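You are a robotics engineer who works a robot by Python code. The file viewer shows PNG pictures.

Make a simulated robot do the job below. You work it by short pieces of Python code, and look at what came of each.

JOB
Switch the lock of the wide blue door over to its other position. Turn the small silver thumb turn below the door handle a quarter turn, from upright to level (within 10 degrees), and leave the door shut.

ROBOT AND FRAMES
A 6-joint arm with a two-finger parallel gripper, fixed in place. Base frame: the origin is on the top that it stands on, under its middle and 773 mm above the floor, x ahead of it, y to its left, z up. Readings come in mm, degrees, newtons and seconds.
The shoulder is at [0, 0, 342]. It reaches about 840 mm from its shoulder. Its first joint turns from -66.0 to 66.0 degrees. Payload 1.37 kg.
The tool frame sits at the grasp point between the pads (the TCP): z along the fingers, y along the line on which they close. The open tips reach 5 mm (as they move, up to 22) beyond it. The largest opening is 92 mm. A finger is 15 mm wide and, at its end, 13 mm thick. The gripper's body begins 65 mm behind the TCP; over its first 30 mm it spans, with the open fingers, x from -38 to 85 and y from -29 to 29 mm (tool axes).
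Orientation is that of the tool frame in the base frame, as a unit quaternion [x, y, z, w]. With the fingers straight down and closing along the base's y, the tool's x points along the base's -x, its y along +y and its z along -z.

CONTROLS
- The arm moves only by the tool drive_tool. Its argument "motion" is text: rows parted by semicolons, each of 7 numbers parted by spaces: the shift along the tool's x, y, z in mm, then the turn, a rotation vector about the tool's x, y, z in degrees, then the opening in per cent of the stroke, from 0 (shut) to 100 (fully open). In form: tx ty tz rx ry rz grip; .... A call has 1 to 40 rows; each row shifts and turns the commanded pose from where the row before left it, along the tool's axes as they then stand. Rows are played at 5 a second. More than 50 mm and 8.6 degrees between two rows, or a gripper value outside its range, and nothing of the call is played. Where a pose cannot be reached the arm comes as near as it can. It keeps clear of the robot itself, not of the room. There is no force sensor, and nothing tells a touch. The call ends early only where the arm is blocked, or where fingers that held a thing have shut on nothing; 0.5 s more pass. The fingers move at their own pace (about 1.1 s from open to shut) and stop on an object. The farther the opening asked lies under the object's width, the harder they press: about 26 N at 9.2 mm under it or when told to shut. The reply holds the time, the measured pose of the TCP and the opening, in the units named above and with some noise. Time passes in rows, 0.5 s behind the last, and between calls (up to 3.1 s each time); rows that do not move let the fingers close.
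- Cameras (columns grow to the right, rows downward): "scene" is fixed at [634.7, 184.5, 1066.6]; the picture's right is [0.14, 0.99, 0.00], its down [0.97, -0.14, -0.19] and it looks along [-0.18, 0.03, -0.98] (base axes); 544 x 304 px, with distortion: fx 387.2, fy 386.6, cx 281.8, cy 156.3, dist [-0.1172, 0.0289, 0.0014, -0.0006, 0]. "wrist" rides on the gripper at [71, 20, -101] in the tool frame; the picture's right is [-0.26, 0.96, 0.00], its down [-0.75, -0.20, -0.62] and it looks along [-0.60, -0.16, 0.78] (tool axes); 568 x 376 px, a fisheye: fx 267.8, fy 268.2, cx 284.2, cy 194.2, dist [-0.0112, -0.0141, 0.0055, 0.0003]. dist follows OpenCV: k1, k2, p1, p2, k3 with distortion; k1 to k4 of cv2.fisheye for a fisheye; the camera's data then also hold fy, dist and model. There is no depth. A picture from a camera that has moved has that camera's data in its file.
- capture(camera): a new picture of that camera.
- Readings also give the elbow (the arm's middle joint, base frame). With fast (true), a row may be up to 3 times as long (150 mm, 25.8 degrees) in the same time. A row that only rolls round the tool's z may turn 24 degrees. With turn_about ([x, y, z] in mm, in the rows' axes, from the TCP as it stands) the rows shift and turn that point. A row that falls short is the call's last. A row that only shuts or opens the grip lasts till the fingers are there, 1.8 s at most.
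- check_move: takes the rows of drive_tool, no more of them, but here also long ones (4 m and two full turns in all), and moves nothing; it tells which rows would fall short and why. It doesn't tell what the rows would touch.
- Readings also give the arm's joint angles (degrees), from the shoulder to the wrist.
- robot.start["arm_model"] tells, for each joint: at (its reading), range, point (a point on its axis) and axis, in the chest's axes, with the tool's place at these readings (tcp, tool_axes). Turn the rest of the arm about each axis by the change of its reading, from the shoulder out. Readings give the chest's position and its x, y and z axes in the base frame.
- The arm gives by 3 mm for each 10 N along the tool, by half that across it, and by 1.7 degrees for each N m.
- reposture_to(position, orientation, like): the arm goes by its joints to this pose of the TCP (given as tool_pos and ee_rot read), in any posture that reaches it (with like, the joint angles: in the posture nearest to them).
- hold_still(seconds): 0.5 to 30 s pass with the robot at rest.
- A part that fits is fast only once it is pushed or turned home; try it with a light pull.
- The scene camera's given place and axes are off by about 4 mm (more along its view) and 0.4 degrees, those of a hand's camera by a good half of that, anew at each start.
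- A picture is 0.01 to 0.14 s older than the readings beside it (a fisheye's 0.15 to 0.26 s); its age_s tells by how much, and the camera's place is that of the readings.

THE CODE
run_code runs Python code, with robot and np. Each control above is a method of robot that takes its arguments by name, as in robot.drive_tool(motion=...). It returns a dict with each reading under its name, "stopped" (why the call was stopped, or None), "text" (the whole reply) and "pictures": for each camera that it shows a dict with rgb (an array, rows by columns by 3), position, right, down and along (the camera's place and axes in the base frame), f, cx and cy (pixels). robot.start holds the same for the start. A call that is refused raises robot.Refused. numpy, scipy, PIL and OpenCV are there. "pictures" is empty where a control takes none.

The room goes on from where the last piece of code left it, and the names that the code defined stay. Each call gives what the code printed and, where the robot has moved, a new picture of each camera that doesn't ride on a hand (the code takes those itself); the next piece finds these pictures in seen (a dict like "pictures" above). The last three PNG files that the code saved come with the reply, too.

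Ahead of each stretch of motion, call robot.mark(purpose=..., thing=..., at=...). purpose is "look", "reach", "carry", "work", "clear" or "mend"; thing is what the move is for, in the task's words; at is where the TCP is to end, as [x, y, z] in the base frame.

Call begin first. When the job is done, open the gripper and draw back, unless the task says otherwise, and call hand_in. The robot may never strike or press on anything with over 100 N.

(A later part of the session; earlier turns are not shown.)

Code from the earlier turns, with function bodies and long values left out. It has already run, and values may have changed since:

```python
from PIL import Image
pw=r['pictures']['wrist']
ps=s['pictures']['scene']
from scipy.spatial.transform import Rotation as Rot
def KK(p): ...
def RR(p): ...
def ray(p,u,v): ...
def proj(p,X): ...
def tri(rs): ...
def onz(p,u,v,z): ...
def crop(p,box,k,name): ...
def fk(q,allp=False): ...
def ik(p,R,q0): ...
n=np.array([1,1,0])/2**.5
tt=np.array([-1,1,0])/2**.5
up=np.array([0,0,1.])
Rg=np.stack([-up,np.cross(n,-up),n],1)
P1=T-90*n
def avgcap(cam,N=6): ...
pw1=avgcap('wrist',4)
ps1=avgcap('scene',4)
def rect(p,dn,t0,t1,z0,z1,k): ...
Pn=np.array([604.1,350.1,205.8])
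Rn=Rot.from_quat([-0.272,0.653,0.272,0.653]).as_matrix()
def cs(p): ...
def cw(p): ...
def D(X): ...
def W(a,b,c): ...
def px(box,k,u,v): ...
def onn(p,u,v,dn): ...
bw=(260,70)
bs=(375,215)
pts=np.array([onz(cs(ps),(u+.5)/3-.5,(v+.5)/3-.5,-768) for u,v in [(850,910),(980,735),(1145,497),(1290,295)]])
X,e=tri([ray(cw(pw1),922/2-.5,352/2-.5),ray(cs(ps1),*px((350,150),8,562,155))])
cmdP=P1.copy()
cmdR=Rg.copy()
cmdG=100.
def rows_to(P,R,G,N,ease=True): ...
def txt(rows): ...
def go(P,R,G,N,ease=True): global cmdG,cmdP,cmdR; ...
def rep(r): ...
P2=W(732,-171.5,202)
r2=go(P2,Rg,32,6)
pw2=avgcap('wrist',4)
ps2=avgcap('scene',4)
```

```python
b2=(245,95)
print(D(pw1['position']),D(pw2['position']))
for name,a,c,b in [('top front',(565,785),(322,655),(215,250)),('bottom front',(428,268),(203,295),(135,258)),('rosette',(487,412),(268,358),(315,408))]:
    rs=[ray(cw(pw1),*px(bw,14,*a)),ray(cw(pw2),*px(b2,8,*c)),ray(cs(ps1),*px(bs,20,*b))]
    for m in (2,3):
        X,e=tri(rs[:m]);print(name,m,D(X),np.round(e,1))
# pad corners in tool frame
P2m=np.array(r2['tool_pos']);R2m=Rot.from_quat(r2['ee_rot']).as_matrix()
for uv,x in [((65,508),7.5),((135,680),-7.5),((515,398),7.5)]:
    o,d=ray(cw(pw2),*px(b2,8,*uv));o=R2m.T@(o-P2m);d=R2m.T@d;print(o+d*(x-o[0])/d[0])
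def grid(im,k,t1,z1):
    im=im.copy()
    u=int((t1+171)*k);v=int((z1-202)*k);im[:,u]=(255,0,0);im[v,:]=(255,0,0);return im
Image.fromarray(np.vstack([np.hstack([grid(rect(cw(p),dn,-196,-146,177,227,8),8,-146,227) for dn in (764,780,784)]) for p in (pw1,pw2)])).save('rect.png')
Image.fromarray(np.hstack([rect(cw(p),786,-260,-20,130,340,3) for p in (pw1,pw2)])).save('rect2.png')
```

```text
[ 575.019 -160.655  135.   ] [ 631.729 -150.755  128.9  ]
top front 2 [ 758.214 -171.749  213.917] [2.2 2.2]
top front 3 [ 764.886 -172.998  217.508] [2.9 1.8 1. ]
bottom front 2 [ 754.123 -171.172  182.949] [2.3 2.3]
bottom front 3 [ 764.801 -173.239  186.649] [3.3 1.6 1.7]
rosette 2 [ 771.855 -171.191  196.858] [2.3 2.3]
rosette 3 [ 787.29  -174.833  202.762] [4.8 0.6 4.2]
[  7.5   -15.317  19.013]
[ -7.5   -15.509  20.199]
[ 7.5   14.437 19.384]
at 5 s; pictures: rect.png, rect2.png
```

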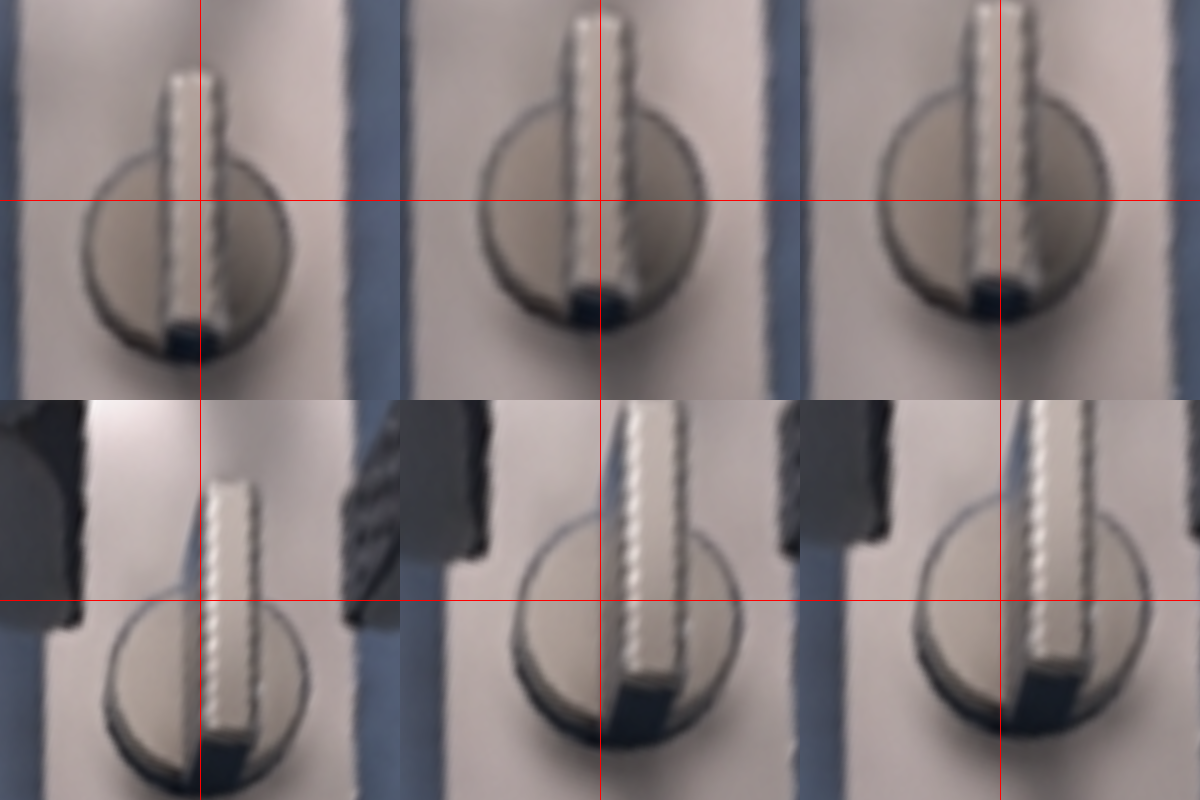

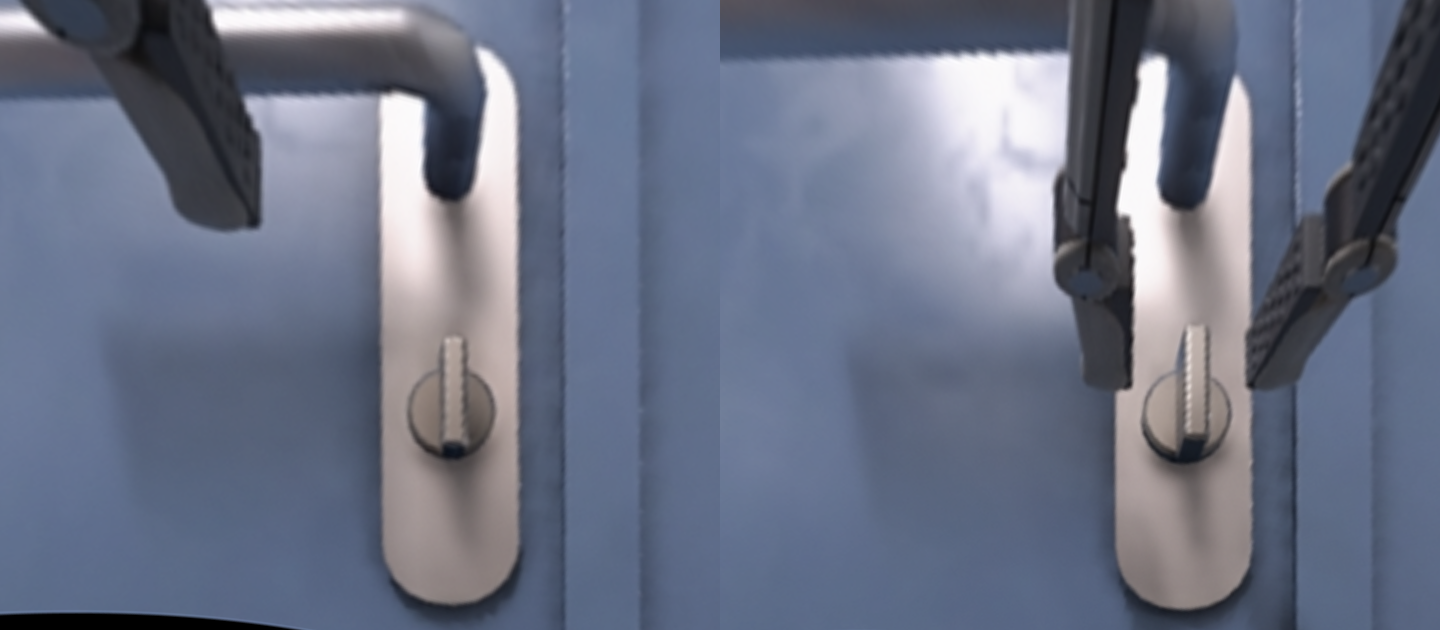

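```python
r3=robot.hold_still(seconds=0.5);rep(r3)
pw3=avgcap('wrist',4);ps3=avgcap('scene',4)
print(D(pw3['position']))
Image.fromarray(np.vstack([np.hstack([grid(rect(cw(p),dn,-196,-146,177,227,8),8,-146,227) for dn in (764,780,784)]) for p in (pw2,pw3)])).save('rect.png')
crop(pw3,(245,95,365,215),8,'w3c.png')
crop(ps3,(345,195,425,255),14,'s3c.png')
P3m=np.array(r3['tool_pos']);R3m=Rot.from_quat(r3['ee_rot']).as_matrix()
for sy in(-1,1):
    for sx in (-7.5,7.5):
        X=P3m+R3m@[sx,sy*14.8,19.5]
        print(sy,sx,(proj(cs(ps3),X)[0]+.5-[345,195])*14)
```

```text
clock: 5.1
tool_pos: [637.9, 397.6, 199.7]
ee_rot: [-0.271, 0.652, 0.27, 0.655]
finger_gap: 29.5
joint angles: [-27.5, 77.2, 0.0, 61.5, -22.6, -51.2, 14.6]
elbow: [315.6, 164.7, 390.9]
chest position: [0.2, -0.4, 342.4]
chest axes: [[1.0, 0.0, 0.0], [0.0, 1.0, 0.0], [0.0, 0.0, 1.0]]
stopped None door coords [ 732.209 -169.918  199.7  ] rot vs Rg [ 0.028 -0.194 -0.168]
[ 631.941 -150.684  129.   ]
-1 -7.5 [446.569 459.939]
-1 7.5 [423.307 460.91 ]
1 -7.5 [551.514 308.415]
1 7.5 [526.647 311.943]
at 5 s; pictures: scene, rect.png, w3c.png, s3c.png
```

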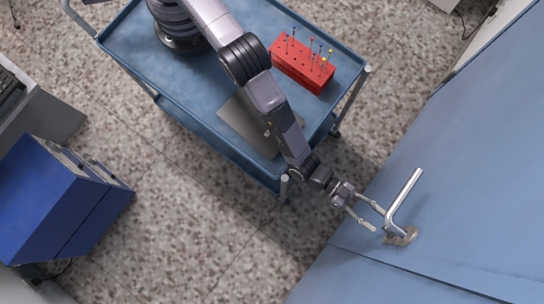

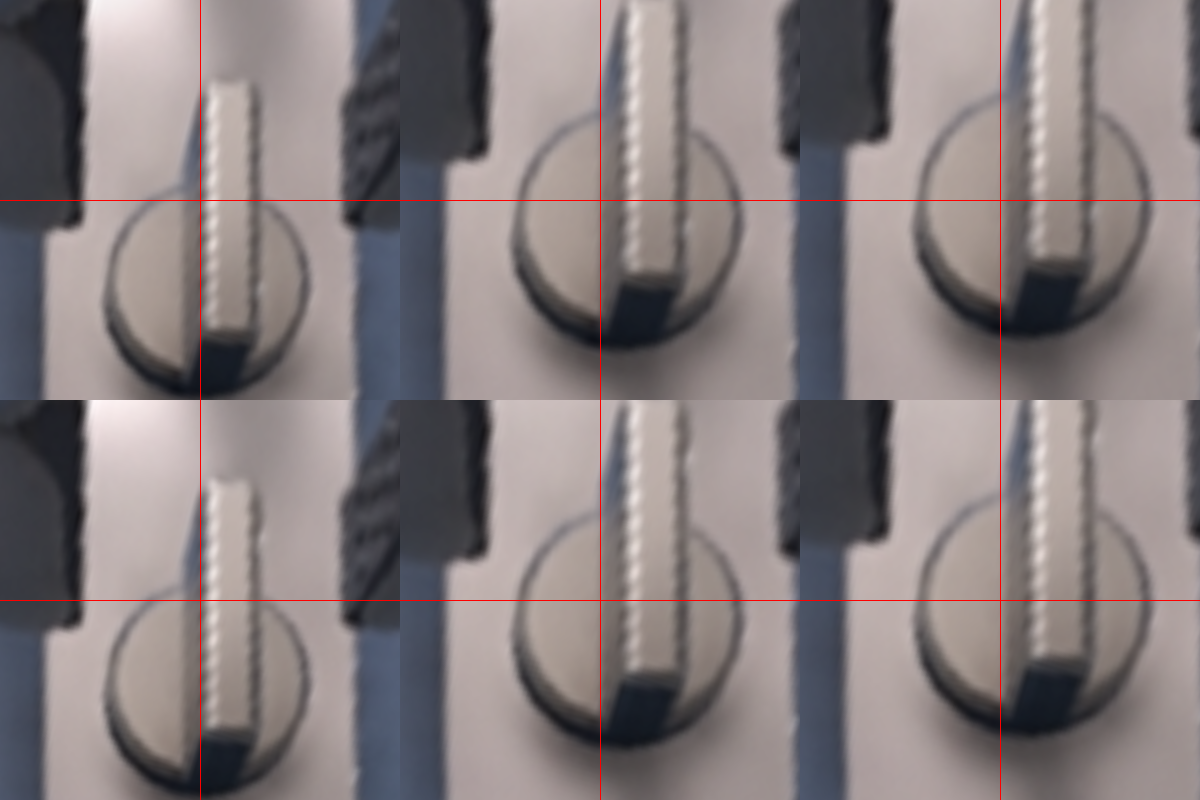

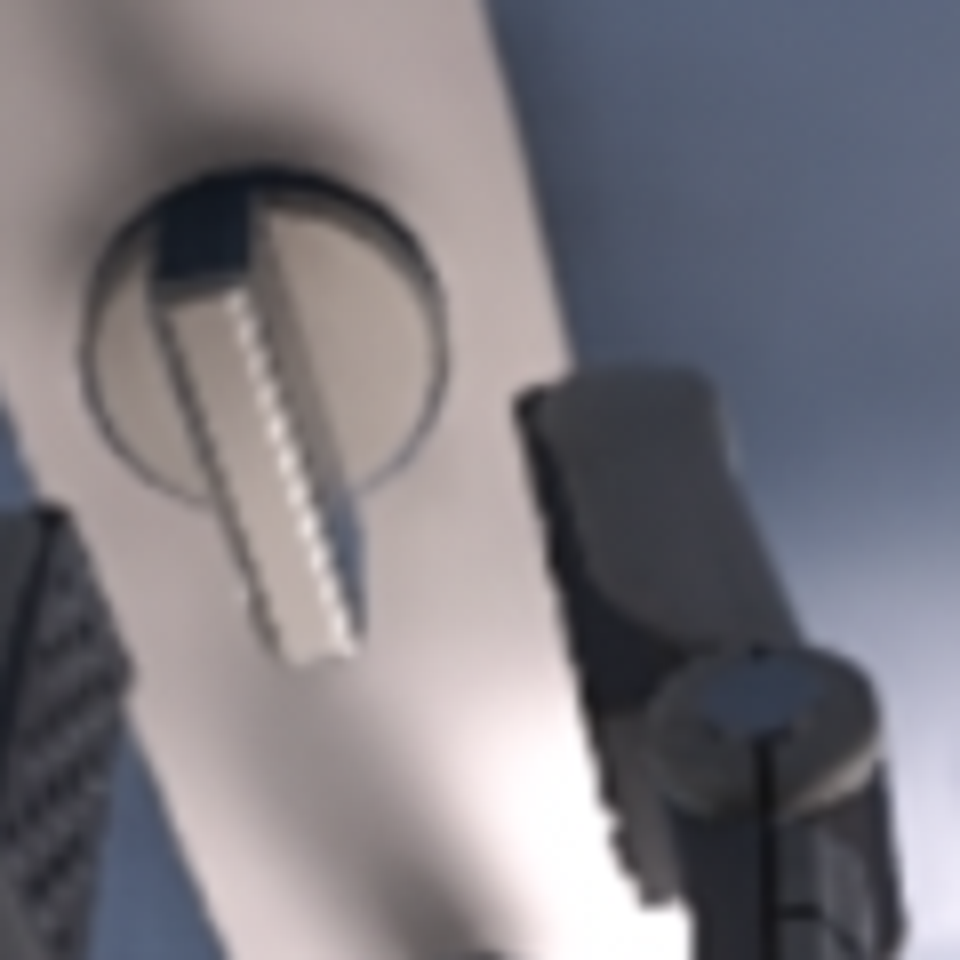

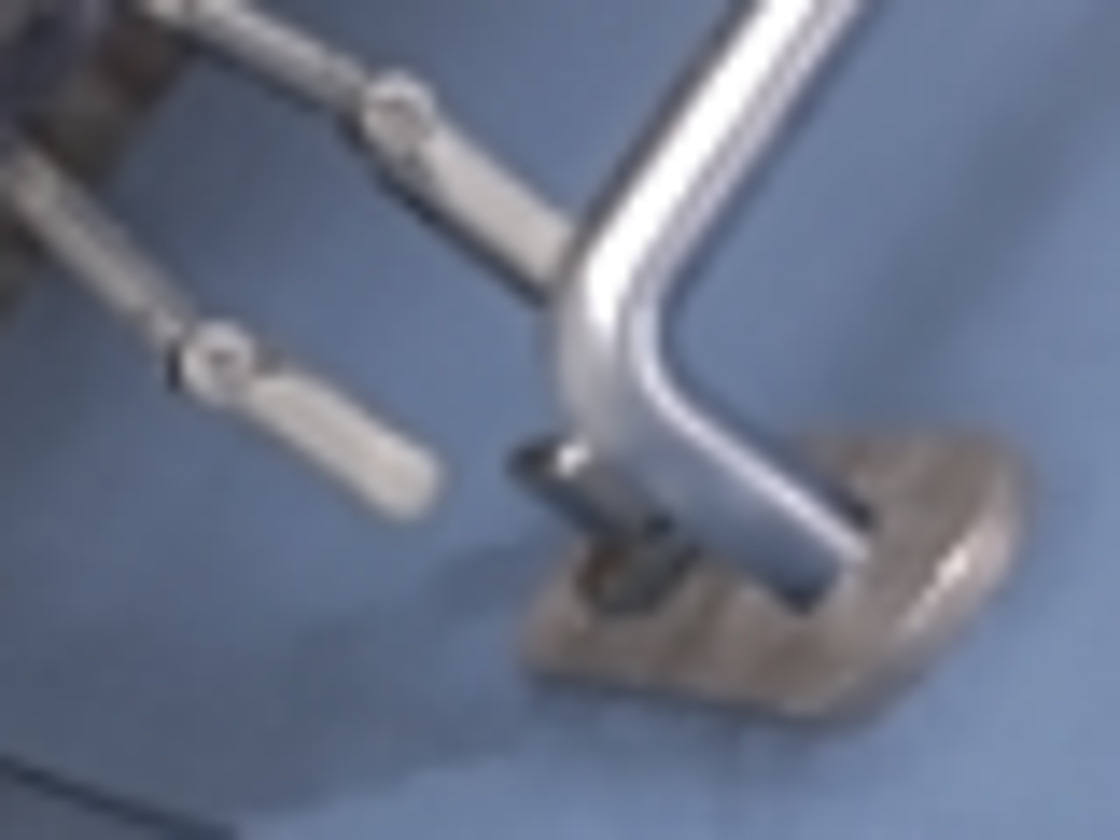

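```python
XX=[]
for name,c,b in [('top front',(322,655),(215,250)),('bottom front',(203,295),(135,258)),('rosette',(268,358),(315,408))]:
    X,e=tri([ray(cw(pw3),*px(b2,8,*c)),ray(cs(ps1),*px(bs,20,*b))]);print(name,D(X),np.round(e,1));XX.append(X)
C=(XX[0]+XX[1])/2;print('front centre',D(C),'rosette face',D(onz(cw(pw3),*px(b2,8,268,358),C[2])))
goal=W(757.5,-174.5,201.3)
robot.mark(purpose='reach',thing='silver thumb turn',at=[float(x) for x in goal])
r4=go(cmdP+goal-P3m,Rg,22,4)
pw4=avgcap('wrist',4);ps4=avgcap('scene',4)
crop(pw4,(245,115,365,235),8,'w4c.png')
crop(ps4,(345,195,425,255),14,'s4c.png')
Image.fromarray(np.vstack([np.hstack([grid(rect(cw(p),dn,-196,-146,177,227,8),8,-146,227) for dn in (764,780,784)]) for p in (pw3,pw4)])).save('rect.png')
```

```text
top front [ 765.025 -174.347  217.223] [0.4 0.4]
bottom front [ 764.958 -174.802  186.18 ] [0.1 0.1]
rosette [ 787.461 -177.223  202.677] [1.9 1.9]
front centre [ 764.991 -174.574  201.701] rosette face [ 784.913 -174.971  201.701]
clock: 6.1
tool_pos: [659.4, 412.4, 201.6]
ee_rot: [-0.271, 0.652, 0.27, 0.654]
finger_gap: 20.3
joint angles: [-27.8, 81.4, 0.0, 49.9, -25.0, -44.3, 18.4]
elbow: [320.5, 167.3, 365.1]
joints allow a turn about the tool's z of: [150.0, -190.0]
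chest position: [0.2, -0.4, 342.4]
chest axes: [[1.0, 0.0, 0.0], [0.0, 1.0, 0.0], [0.0, 0.0, 1.0]]
stopped None door coords [ 757.877 -174.655  201.6  ] rot vs Rg [-0.003 -0.119 -0.137]
at 6 s; pictures: scene, w4c.png, s4c.png, rect.png
```

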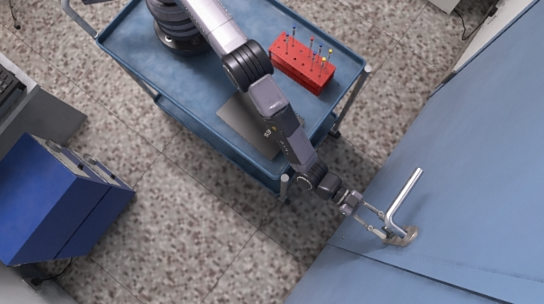

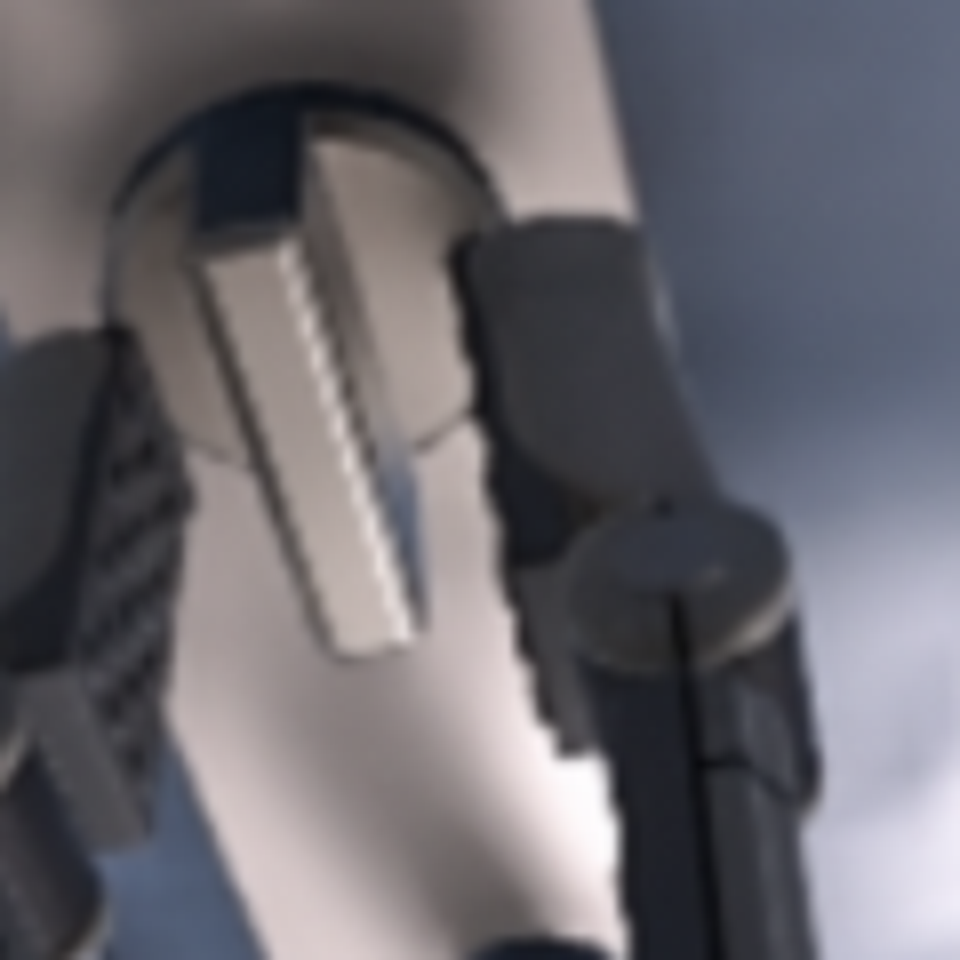

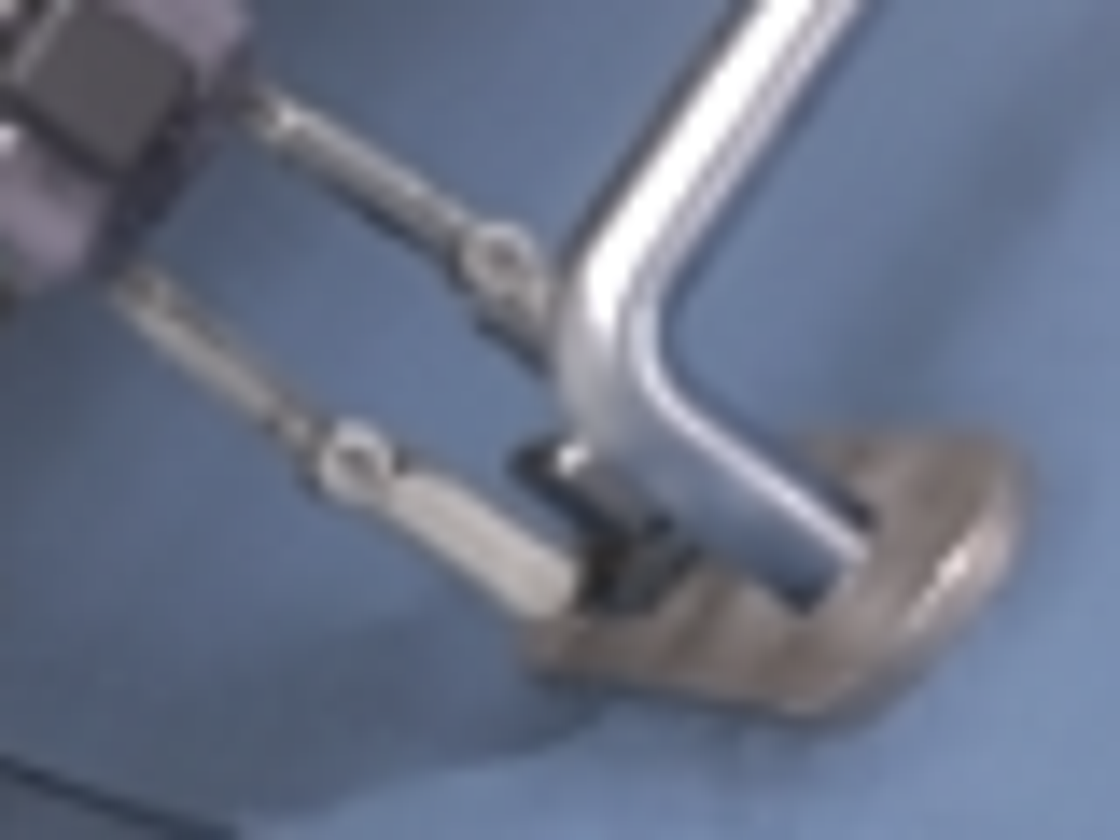

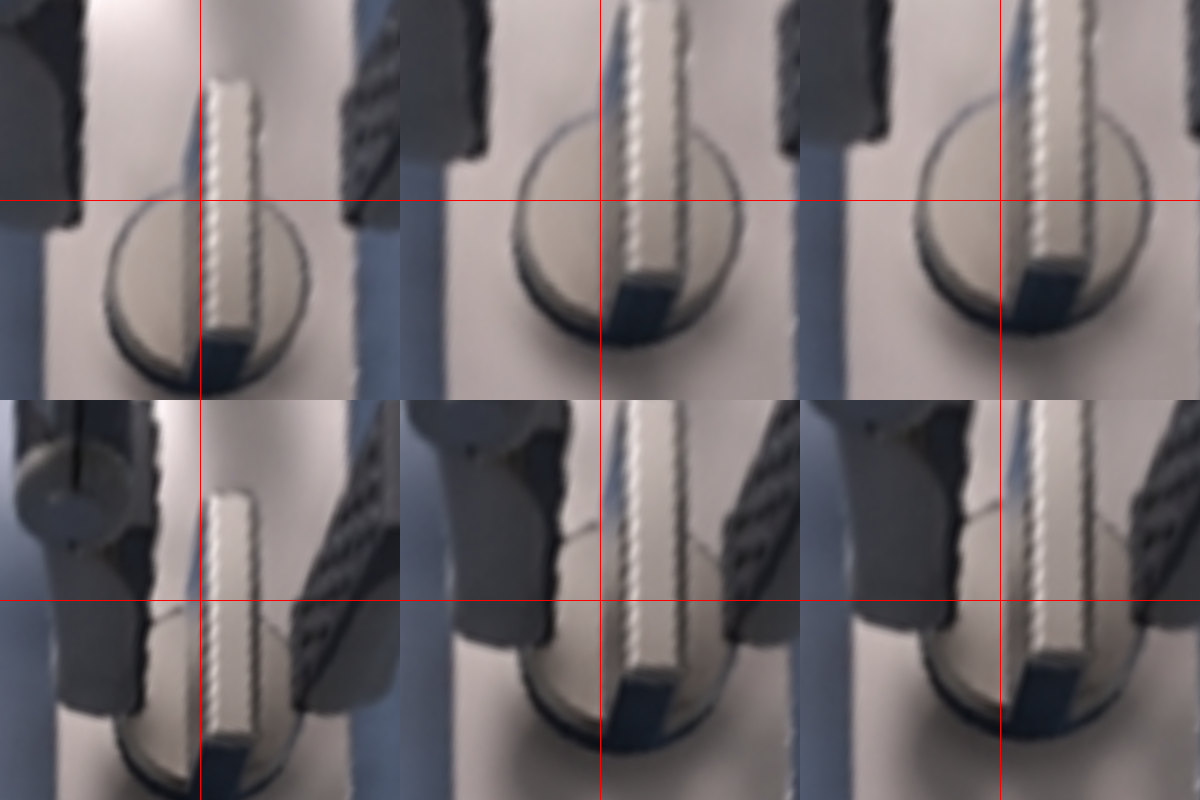

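```python
robot.mark(purpose='reach',thing='silver thumb turn',at=[float(x) for x in goal])
r5=robot.drive_tool(motion='0 0 0 0 0 0 0');cmdG=0;rep(r5)
pw5=avgcap('wrist',2)
def roll(a): return Rg@Rot.from_rotvec([0,0,np.radians(a)]).as_matrix()
if r5['finger_gap']>2.5:
    robot.mark(purpose='work',thing='silver thumb turn',at=[float(x) for x in goal])
    r6=go(cmdP,roll(12),0,3,ease=False)
    pw6=avgcap('wrist',2)
    crop(pw5,(225,105,345,225),8,'w5c.png');crop(pw6,(225,105,345,225),8,'w6c.png')
    Image.fromarray(np.hstack([rect(cw(p),765,-205,-145,172,232,8) for p in (pw5,pw6)])).save('rect.png')
```

```text
clock: 7.1
tool_pos: [660.1, 414.1, 203.4]
ee_rot: [-0.271, 0.652, 0.27, 0.654]
finger_gap: 8.0
joint angles: [-27.8, 81.3, 0.0, 50.1, -25.0, -44.3, 18.4]
elbow: [319.8, 163.5, 365.4]
joints allow a turn about the tool's z of: [150.0, -190.0]
chest position: [0.2, -0.4, 342.4]
chest axes: [[1.0, 0.0, 0.0], [0.0, 1.0, 0.0], [0.0, 0.0, 1.0]]
stopped None door coords [ 759.574 -173.948  203.4  ] rot vs Rg [-0.003 -0.119 -0.137]
clock: 8.1
tool_pos: [660.3, 413.7, 203.3]
ee_rot: [-0.202, 0.677, 0.337, 0.622]
finger_gap: 8.0
joint angles: [-27.7, 81.3, 0.0, 50.0, -25.3, -44.3, 30.6]
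elbow: [317.5, 166.7, 365.3]
joints allow a turn about the tool's z of: [140.0, -200.0]
chest position: [0.2, -0.4, 342.4]
chest axes: [[1.0, 0.0, 0.0], [0.0, 1.0, 0.0], [0.0, 0.0, 1.0]]
stopped None door coords [ 759.433 -174.373  203.3  ] rot vs Rg [-0.07  -0.069 11.835]
at 8 s; pictures: scene, w5c.png, w6c.png, rect.png
```

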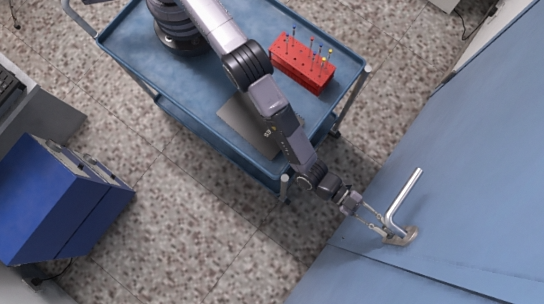

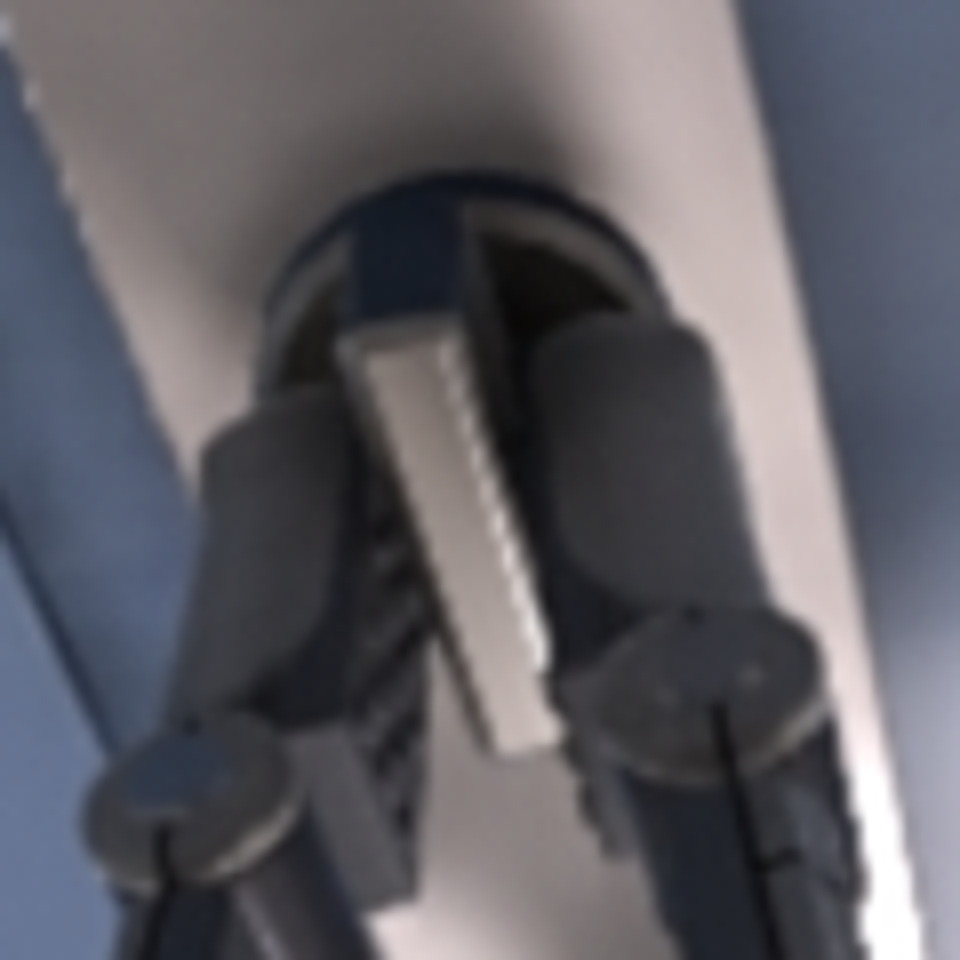

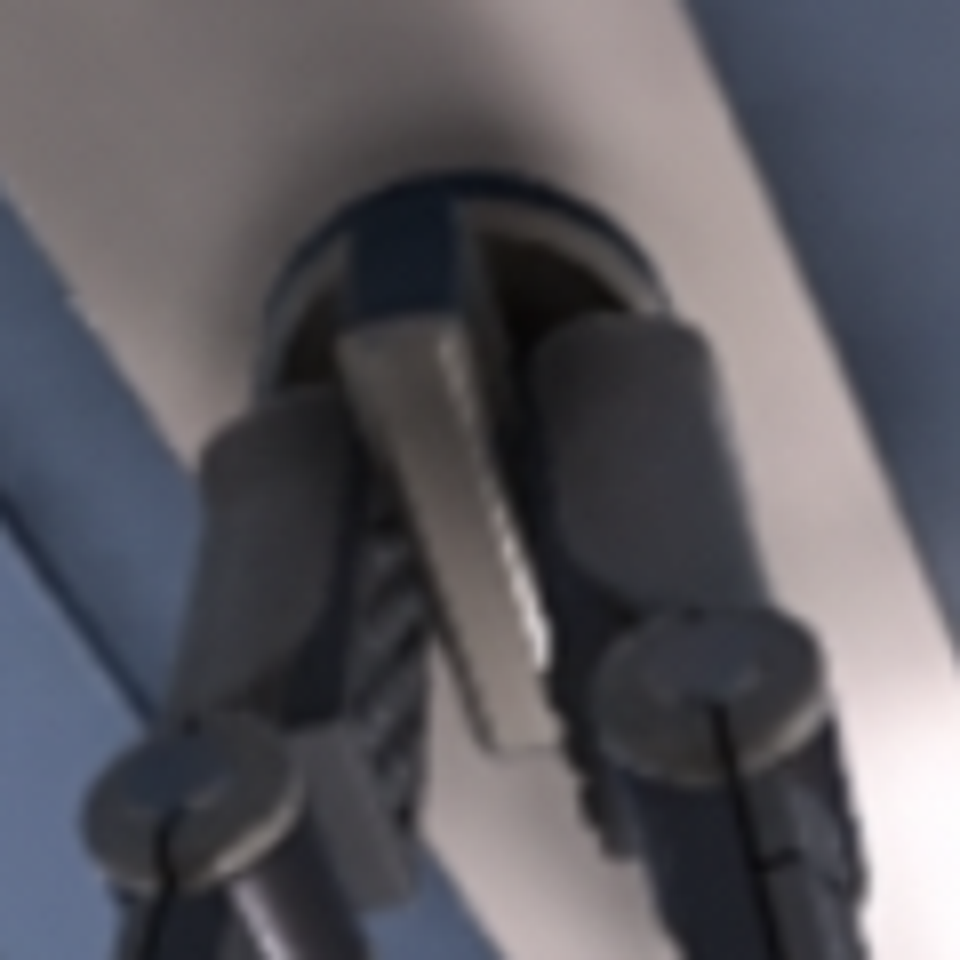

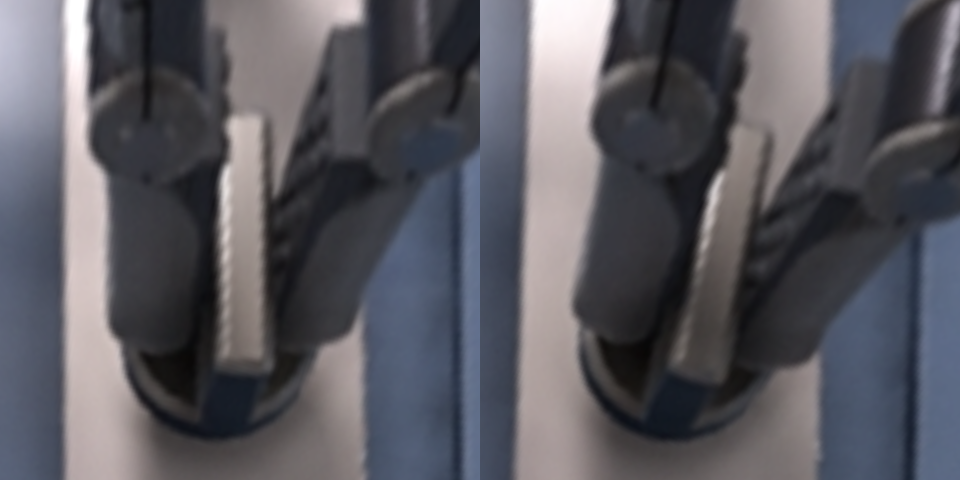

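```python
print(robot.check_move(motion=txt(rows_to(cmdP,roll(90),0,11,False)))['text'])
robot.mark(purpose='work',thing='silver thumb turn',at=[float(x) for x in goal])
r7=go(cmdP,roll(90),0,11,ease=False)
pw7=avgcap('wrist',3)
Image.fromarray(pw7['rgb']).resize((1136,752),Image.LANCZOS).save('w7.png')
crop(pw7,(225,105,345,225),8,'w7c.png')
Image.fromarray(rect(cw(pw7),765,-225,-125,152,252,8)).save('rect.png')
```

```text
every row is in reach
clock: 11.2
tool_pos: [660.0, 412.5, 201.2]
ee_rot: [0.27, 0.655, 0.652, 0.27]
finger_gap: 8.0
joint angles: [-27.6, 81.4, 0.0, 49.8, -25.5, -44.1, 108.8]
elbow: [317.8, 166.9, 363.5]
joints allow a turn about the tool's z of: [60.0, -280.0]
chest position: [0.2, -0.4, 342.4]
chest axes: [[1.0, 0.0, -0.0001], [0.0, 1.0, -0.0001], [0.0001, 0.0001, 1.0]]
stopped None door coords [ 758.372 -175.009  201.2  ] rot vs Rg [ 0.095  0.257 89.907]
at 11 s; pictures: scene, w7.png, w7c.png, rect.png
```

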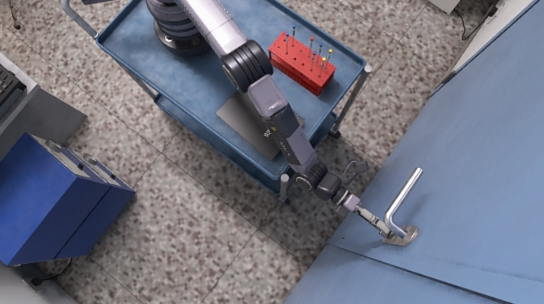

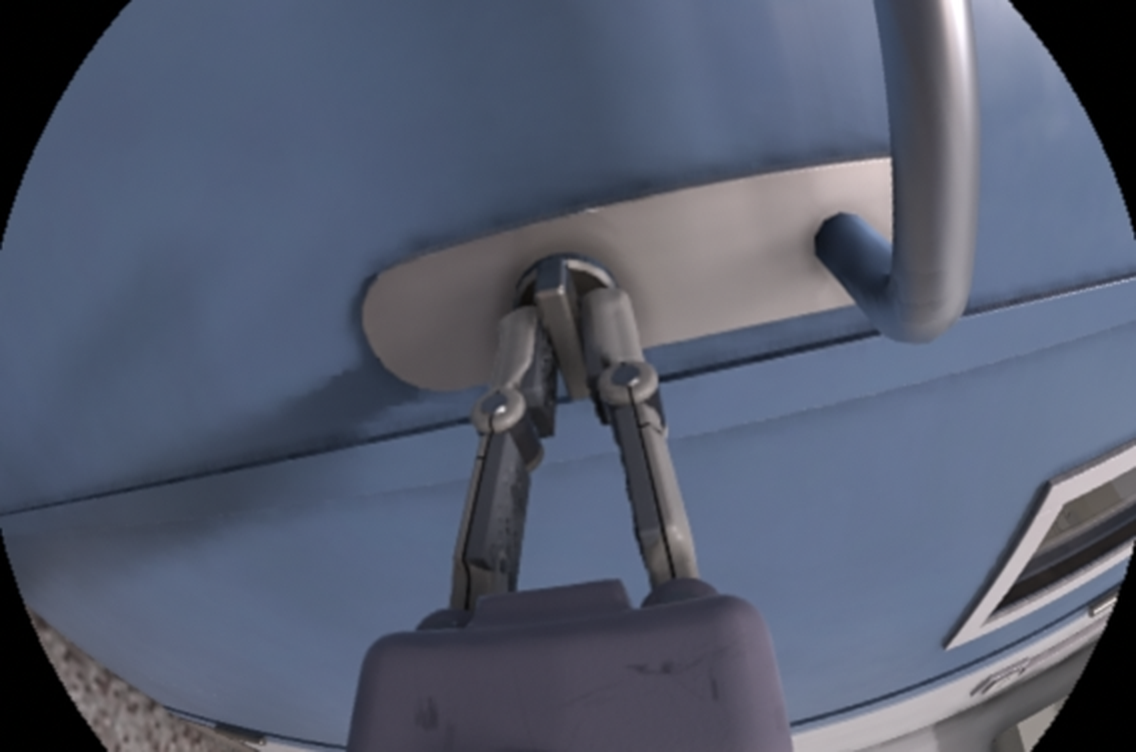

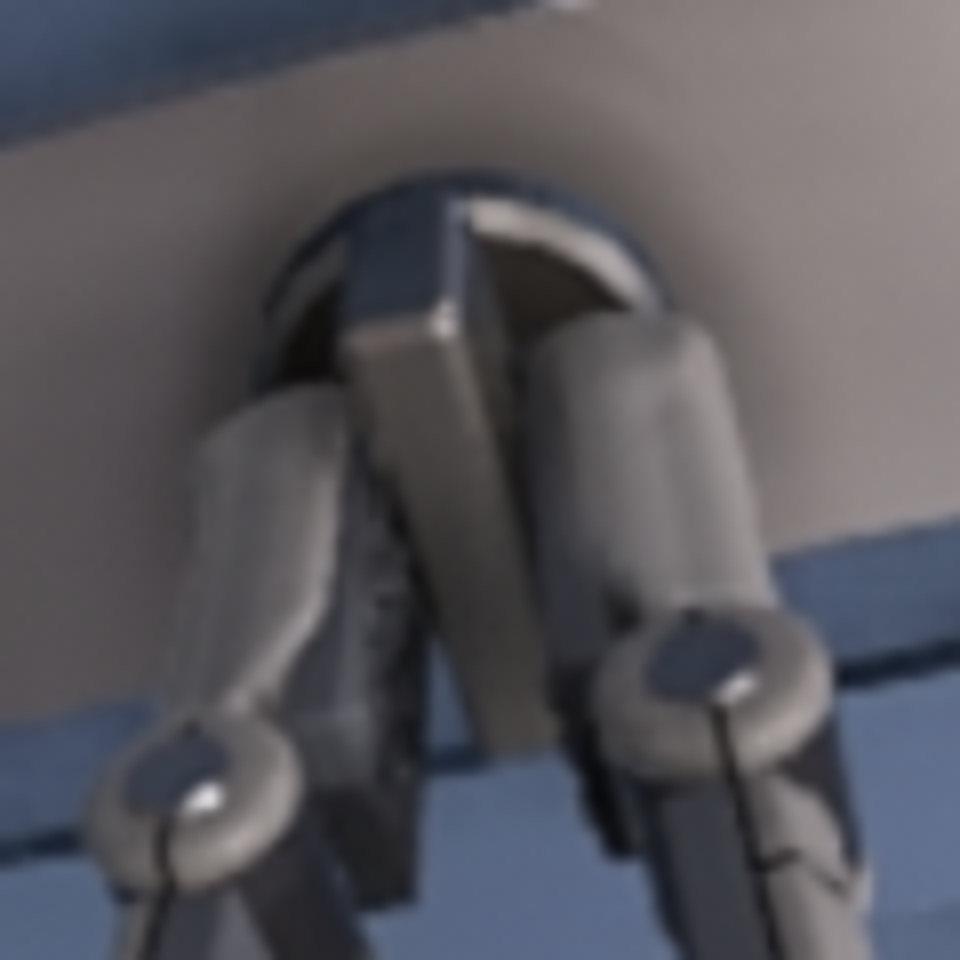

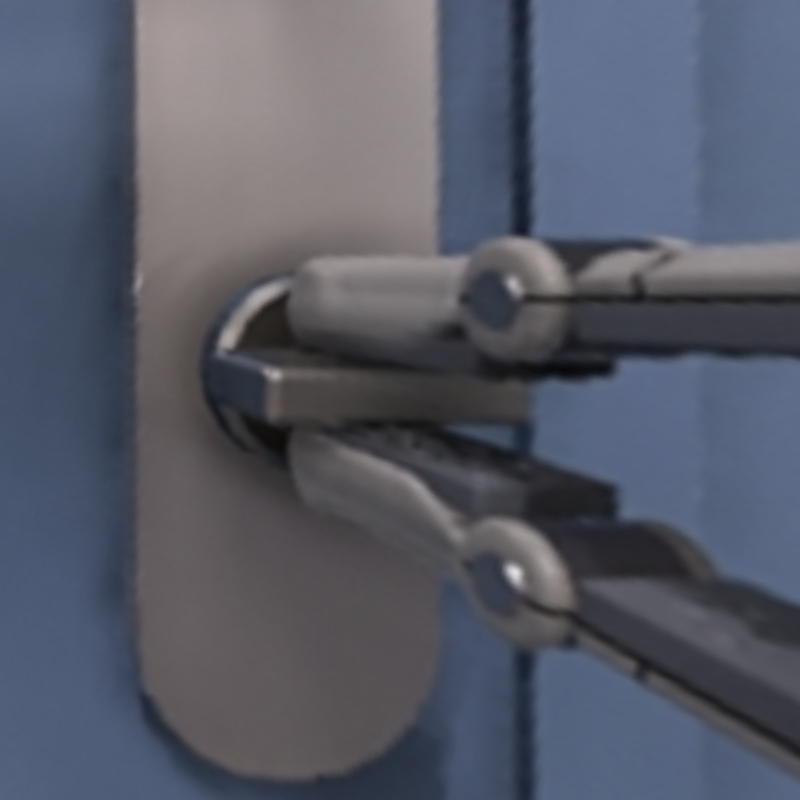

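```python
robot.mark(purpose='clear',thing='silver thumb turn',at=[float(x) for x in goal-120*n])
rows=[[0,0,0,0,0,0,35]]+[[0,0,-d,0,0,0,g] for d,g in [(6,35),(14,35),(22,35),(26,50),(24,68),(18,85),(10,100)]]
r8=robot.drive_tool(motion=txt(rows));rep(r8)
pw8=avgcap('wrist',3);ps8=avgcap('scene',3)
Image.fromarray(pw8['rgb']).resize((1136,752),Image.LANCZOS).save('w8.png')
Image.fromarray(rect(cw(pw8),765,-225,-125,152,252,8)).save('rect.png')
Image.fromarray(np.vstack([ps['rgb'],ps8['rgb']])).resize((1088,1216),Image.LANCZOS).save('s8.png')
```

```text
clock: 14.4
tool_pos: [575.7, 326.7, 203.4]
ee_rot: [0.27, 0.654, 0.652, 0.273]
finger_gap: 92.0
joint angles: [-23.4, 67.1, 0.0, 90.6, -23.0, -69.3, 98.3]
elbow: [313.0, 134.7, 453.2]
joints allow a turn about the tool's z of: [70.0, -270.0]
chest position: [0.2, -0.4, 342.4]
chest axes: [[1.0, 0.0, 0.0], [0.0, 1.0, 0.0], [0.0, 0.0, 1.0]]
stopped None door coords [ 638.093 -176.07   203.4  ] rot vs Rg [ 0.164 -0.075 89.713]
at 14 s; pictures: scene, w8.png, rect.png, s8.png
```

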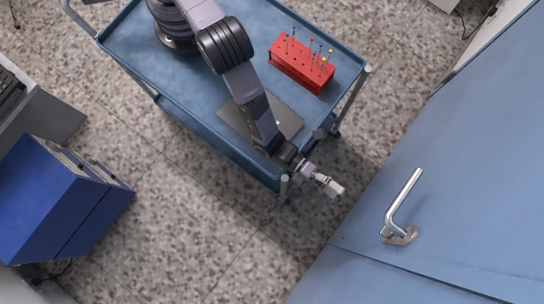

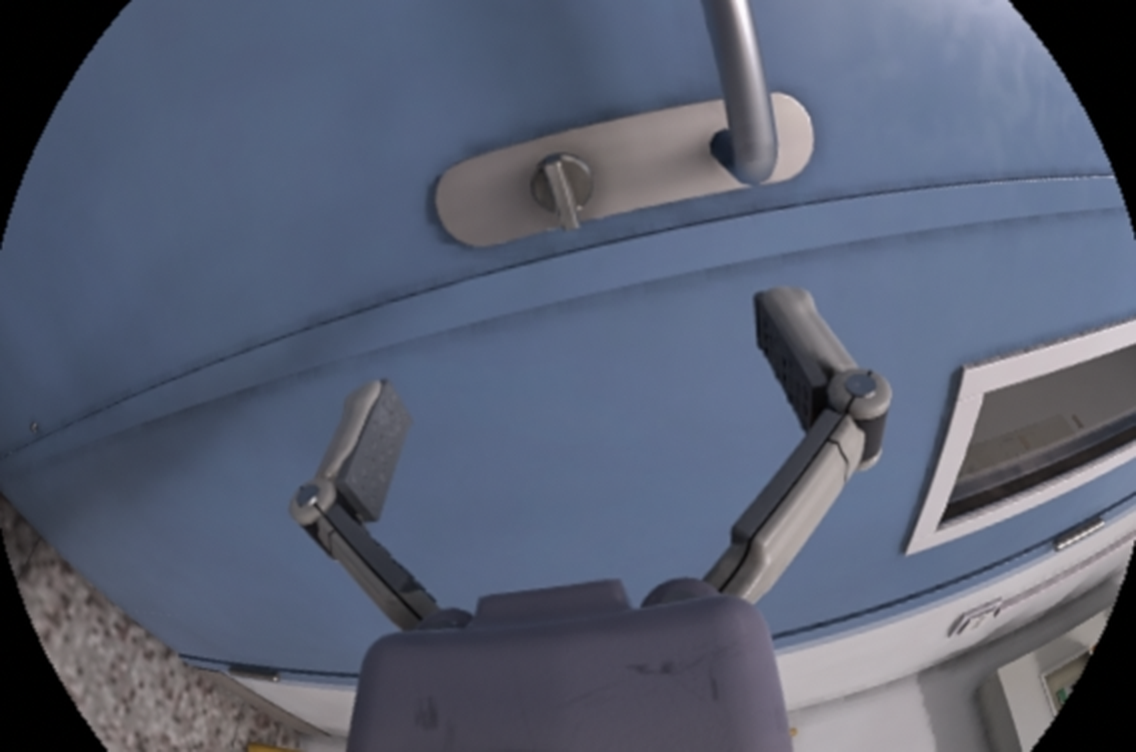

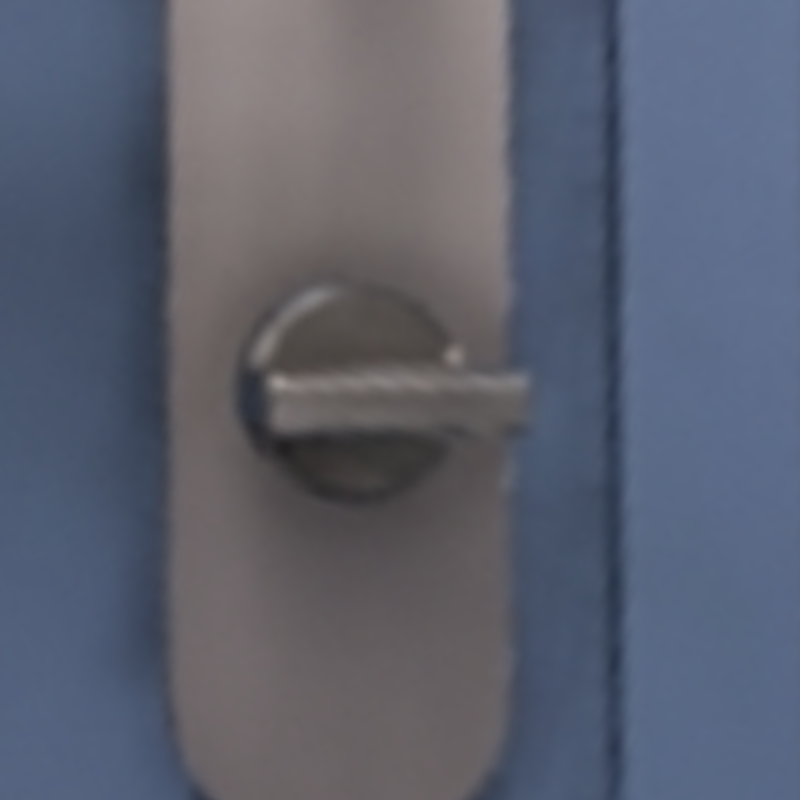

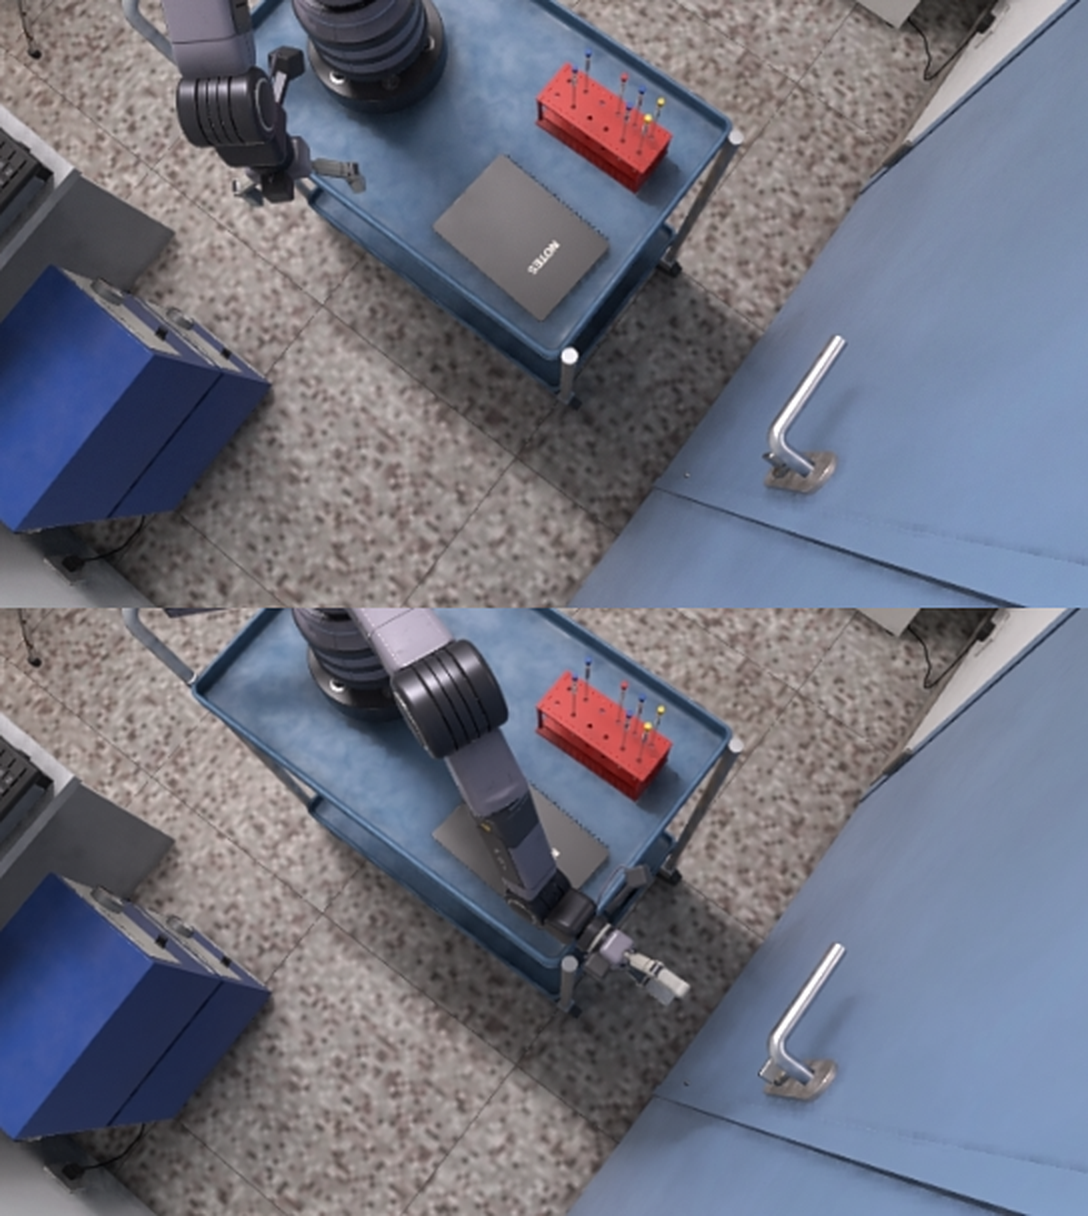

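Request:
hand_in()

```text
Handed in.
```

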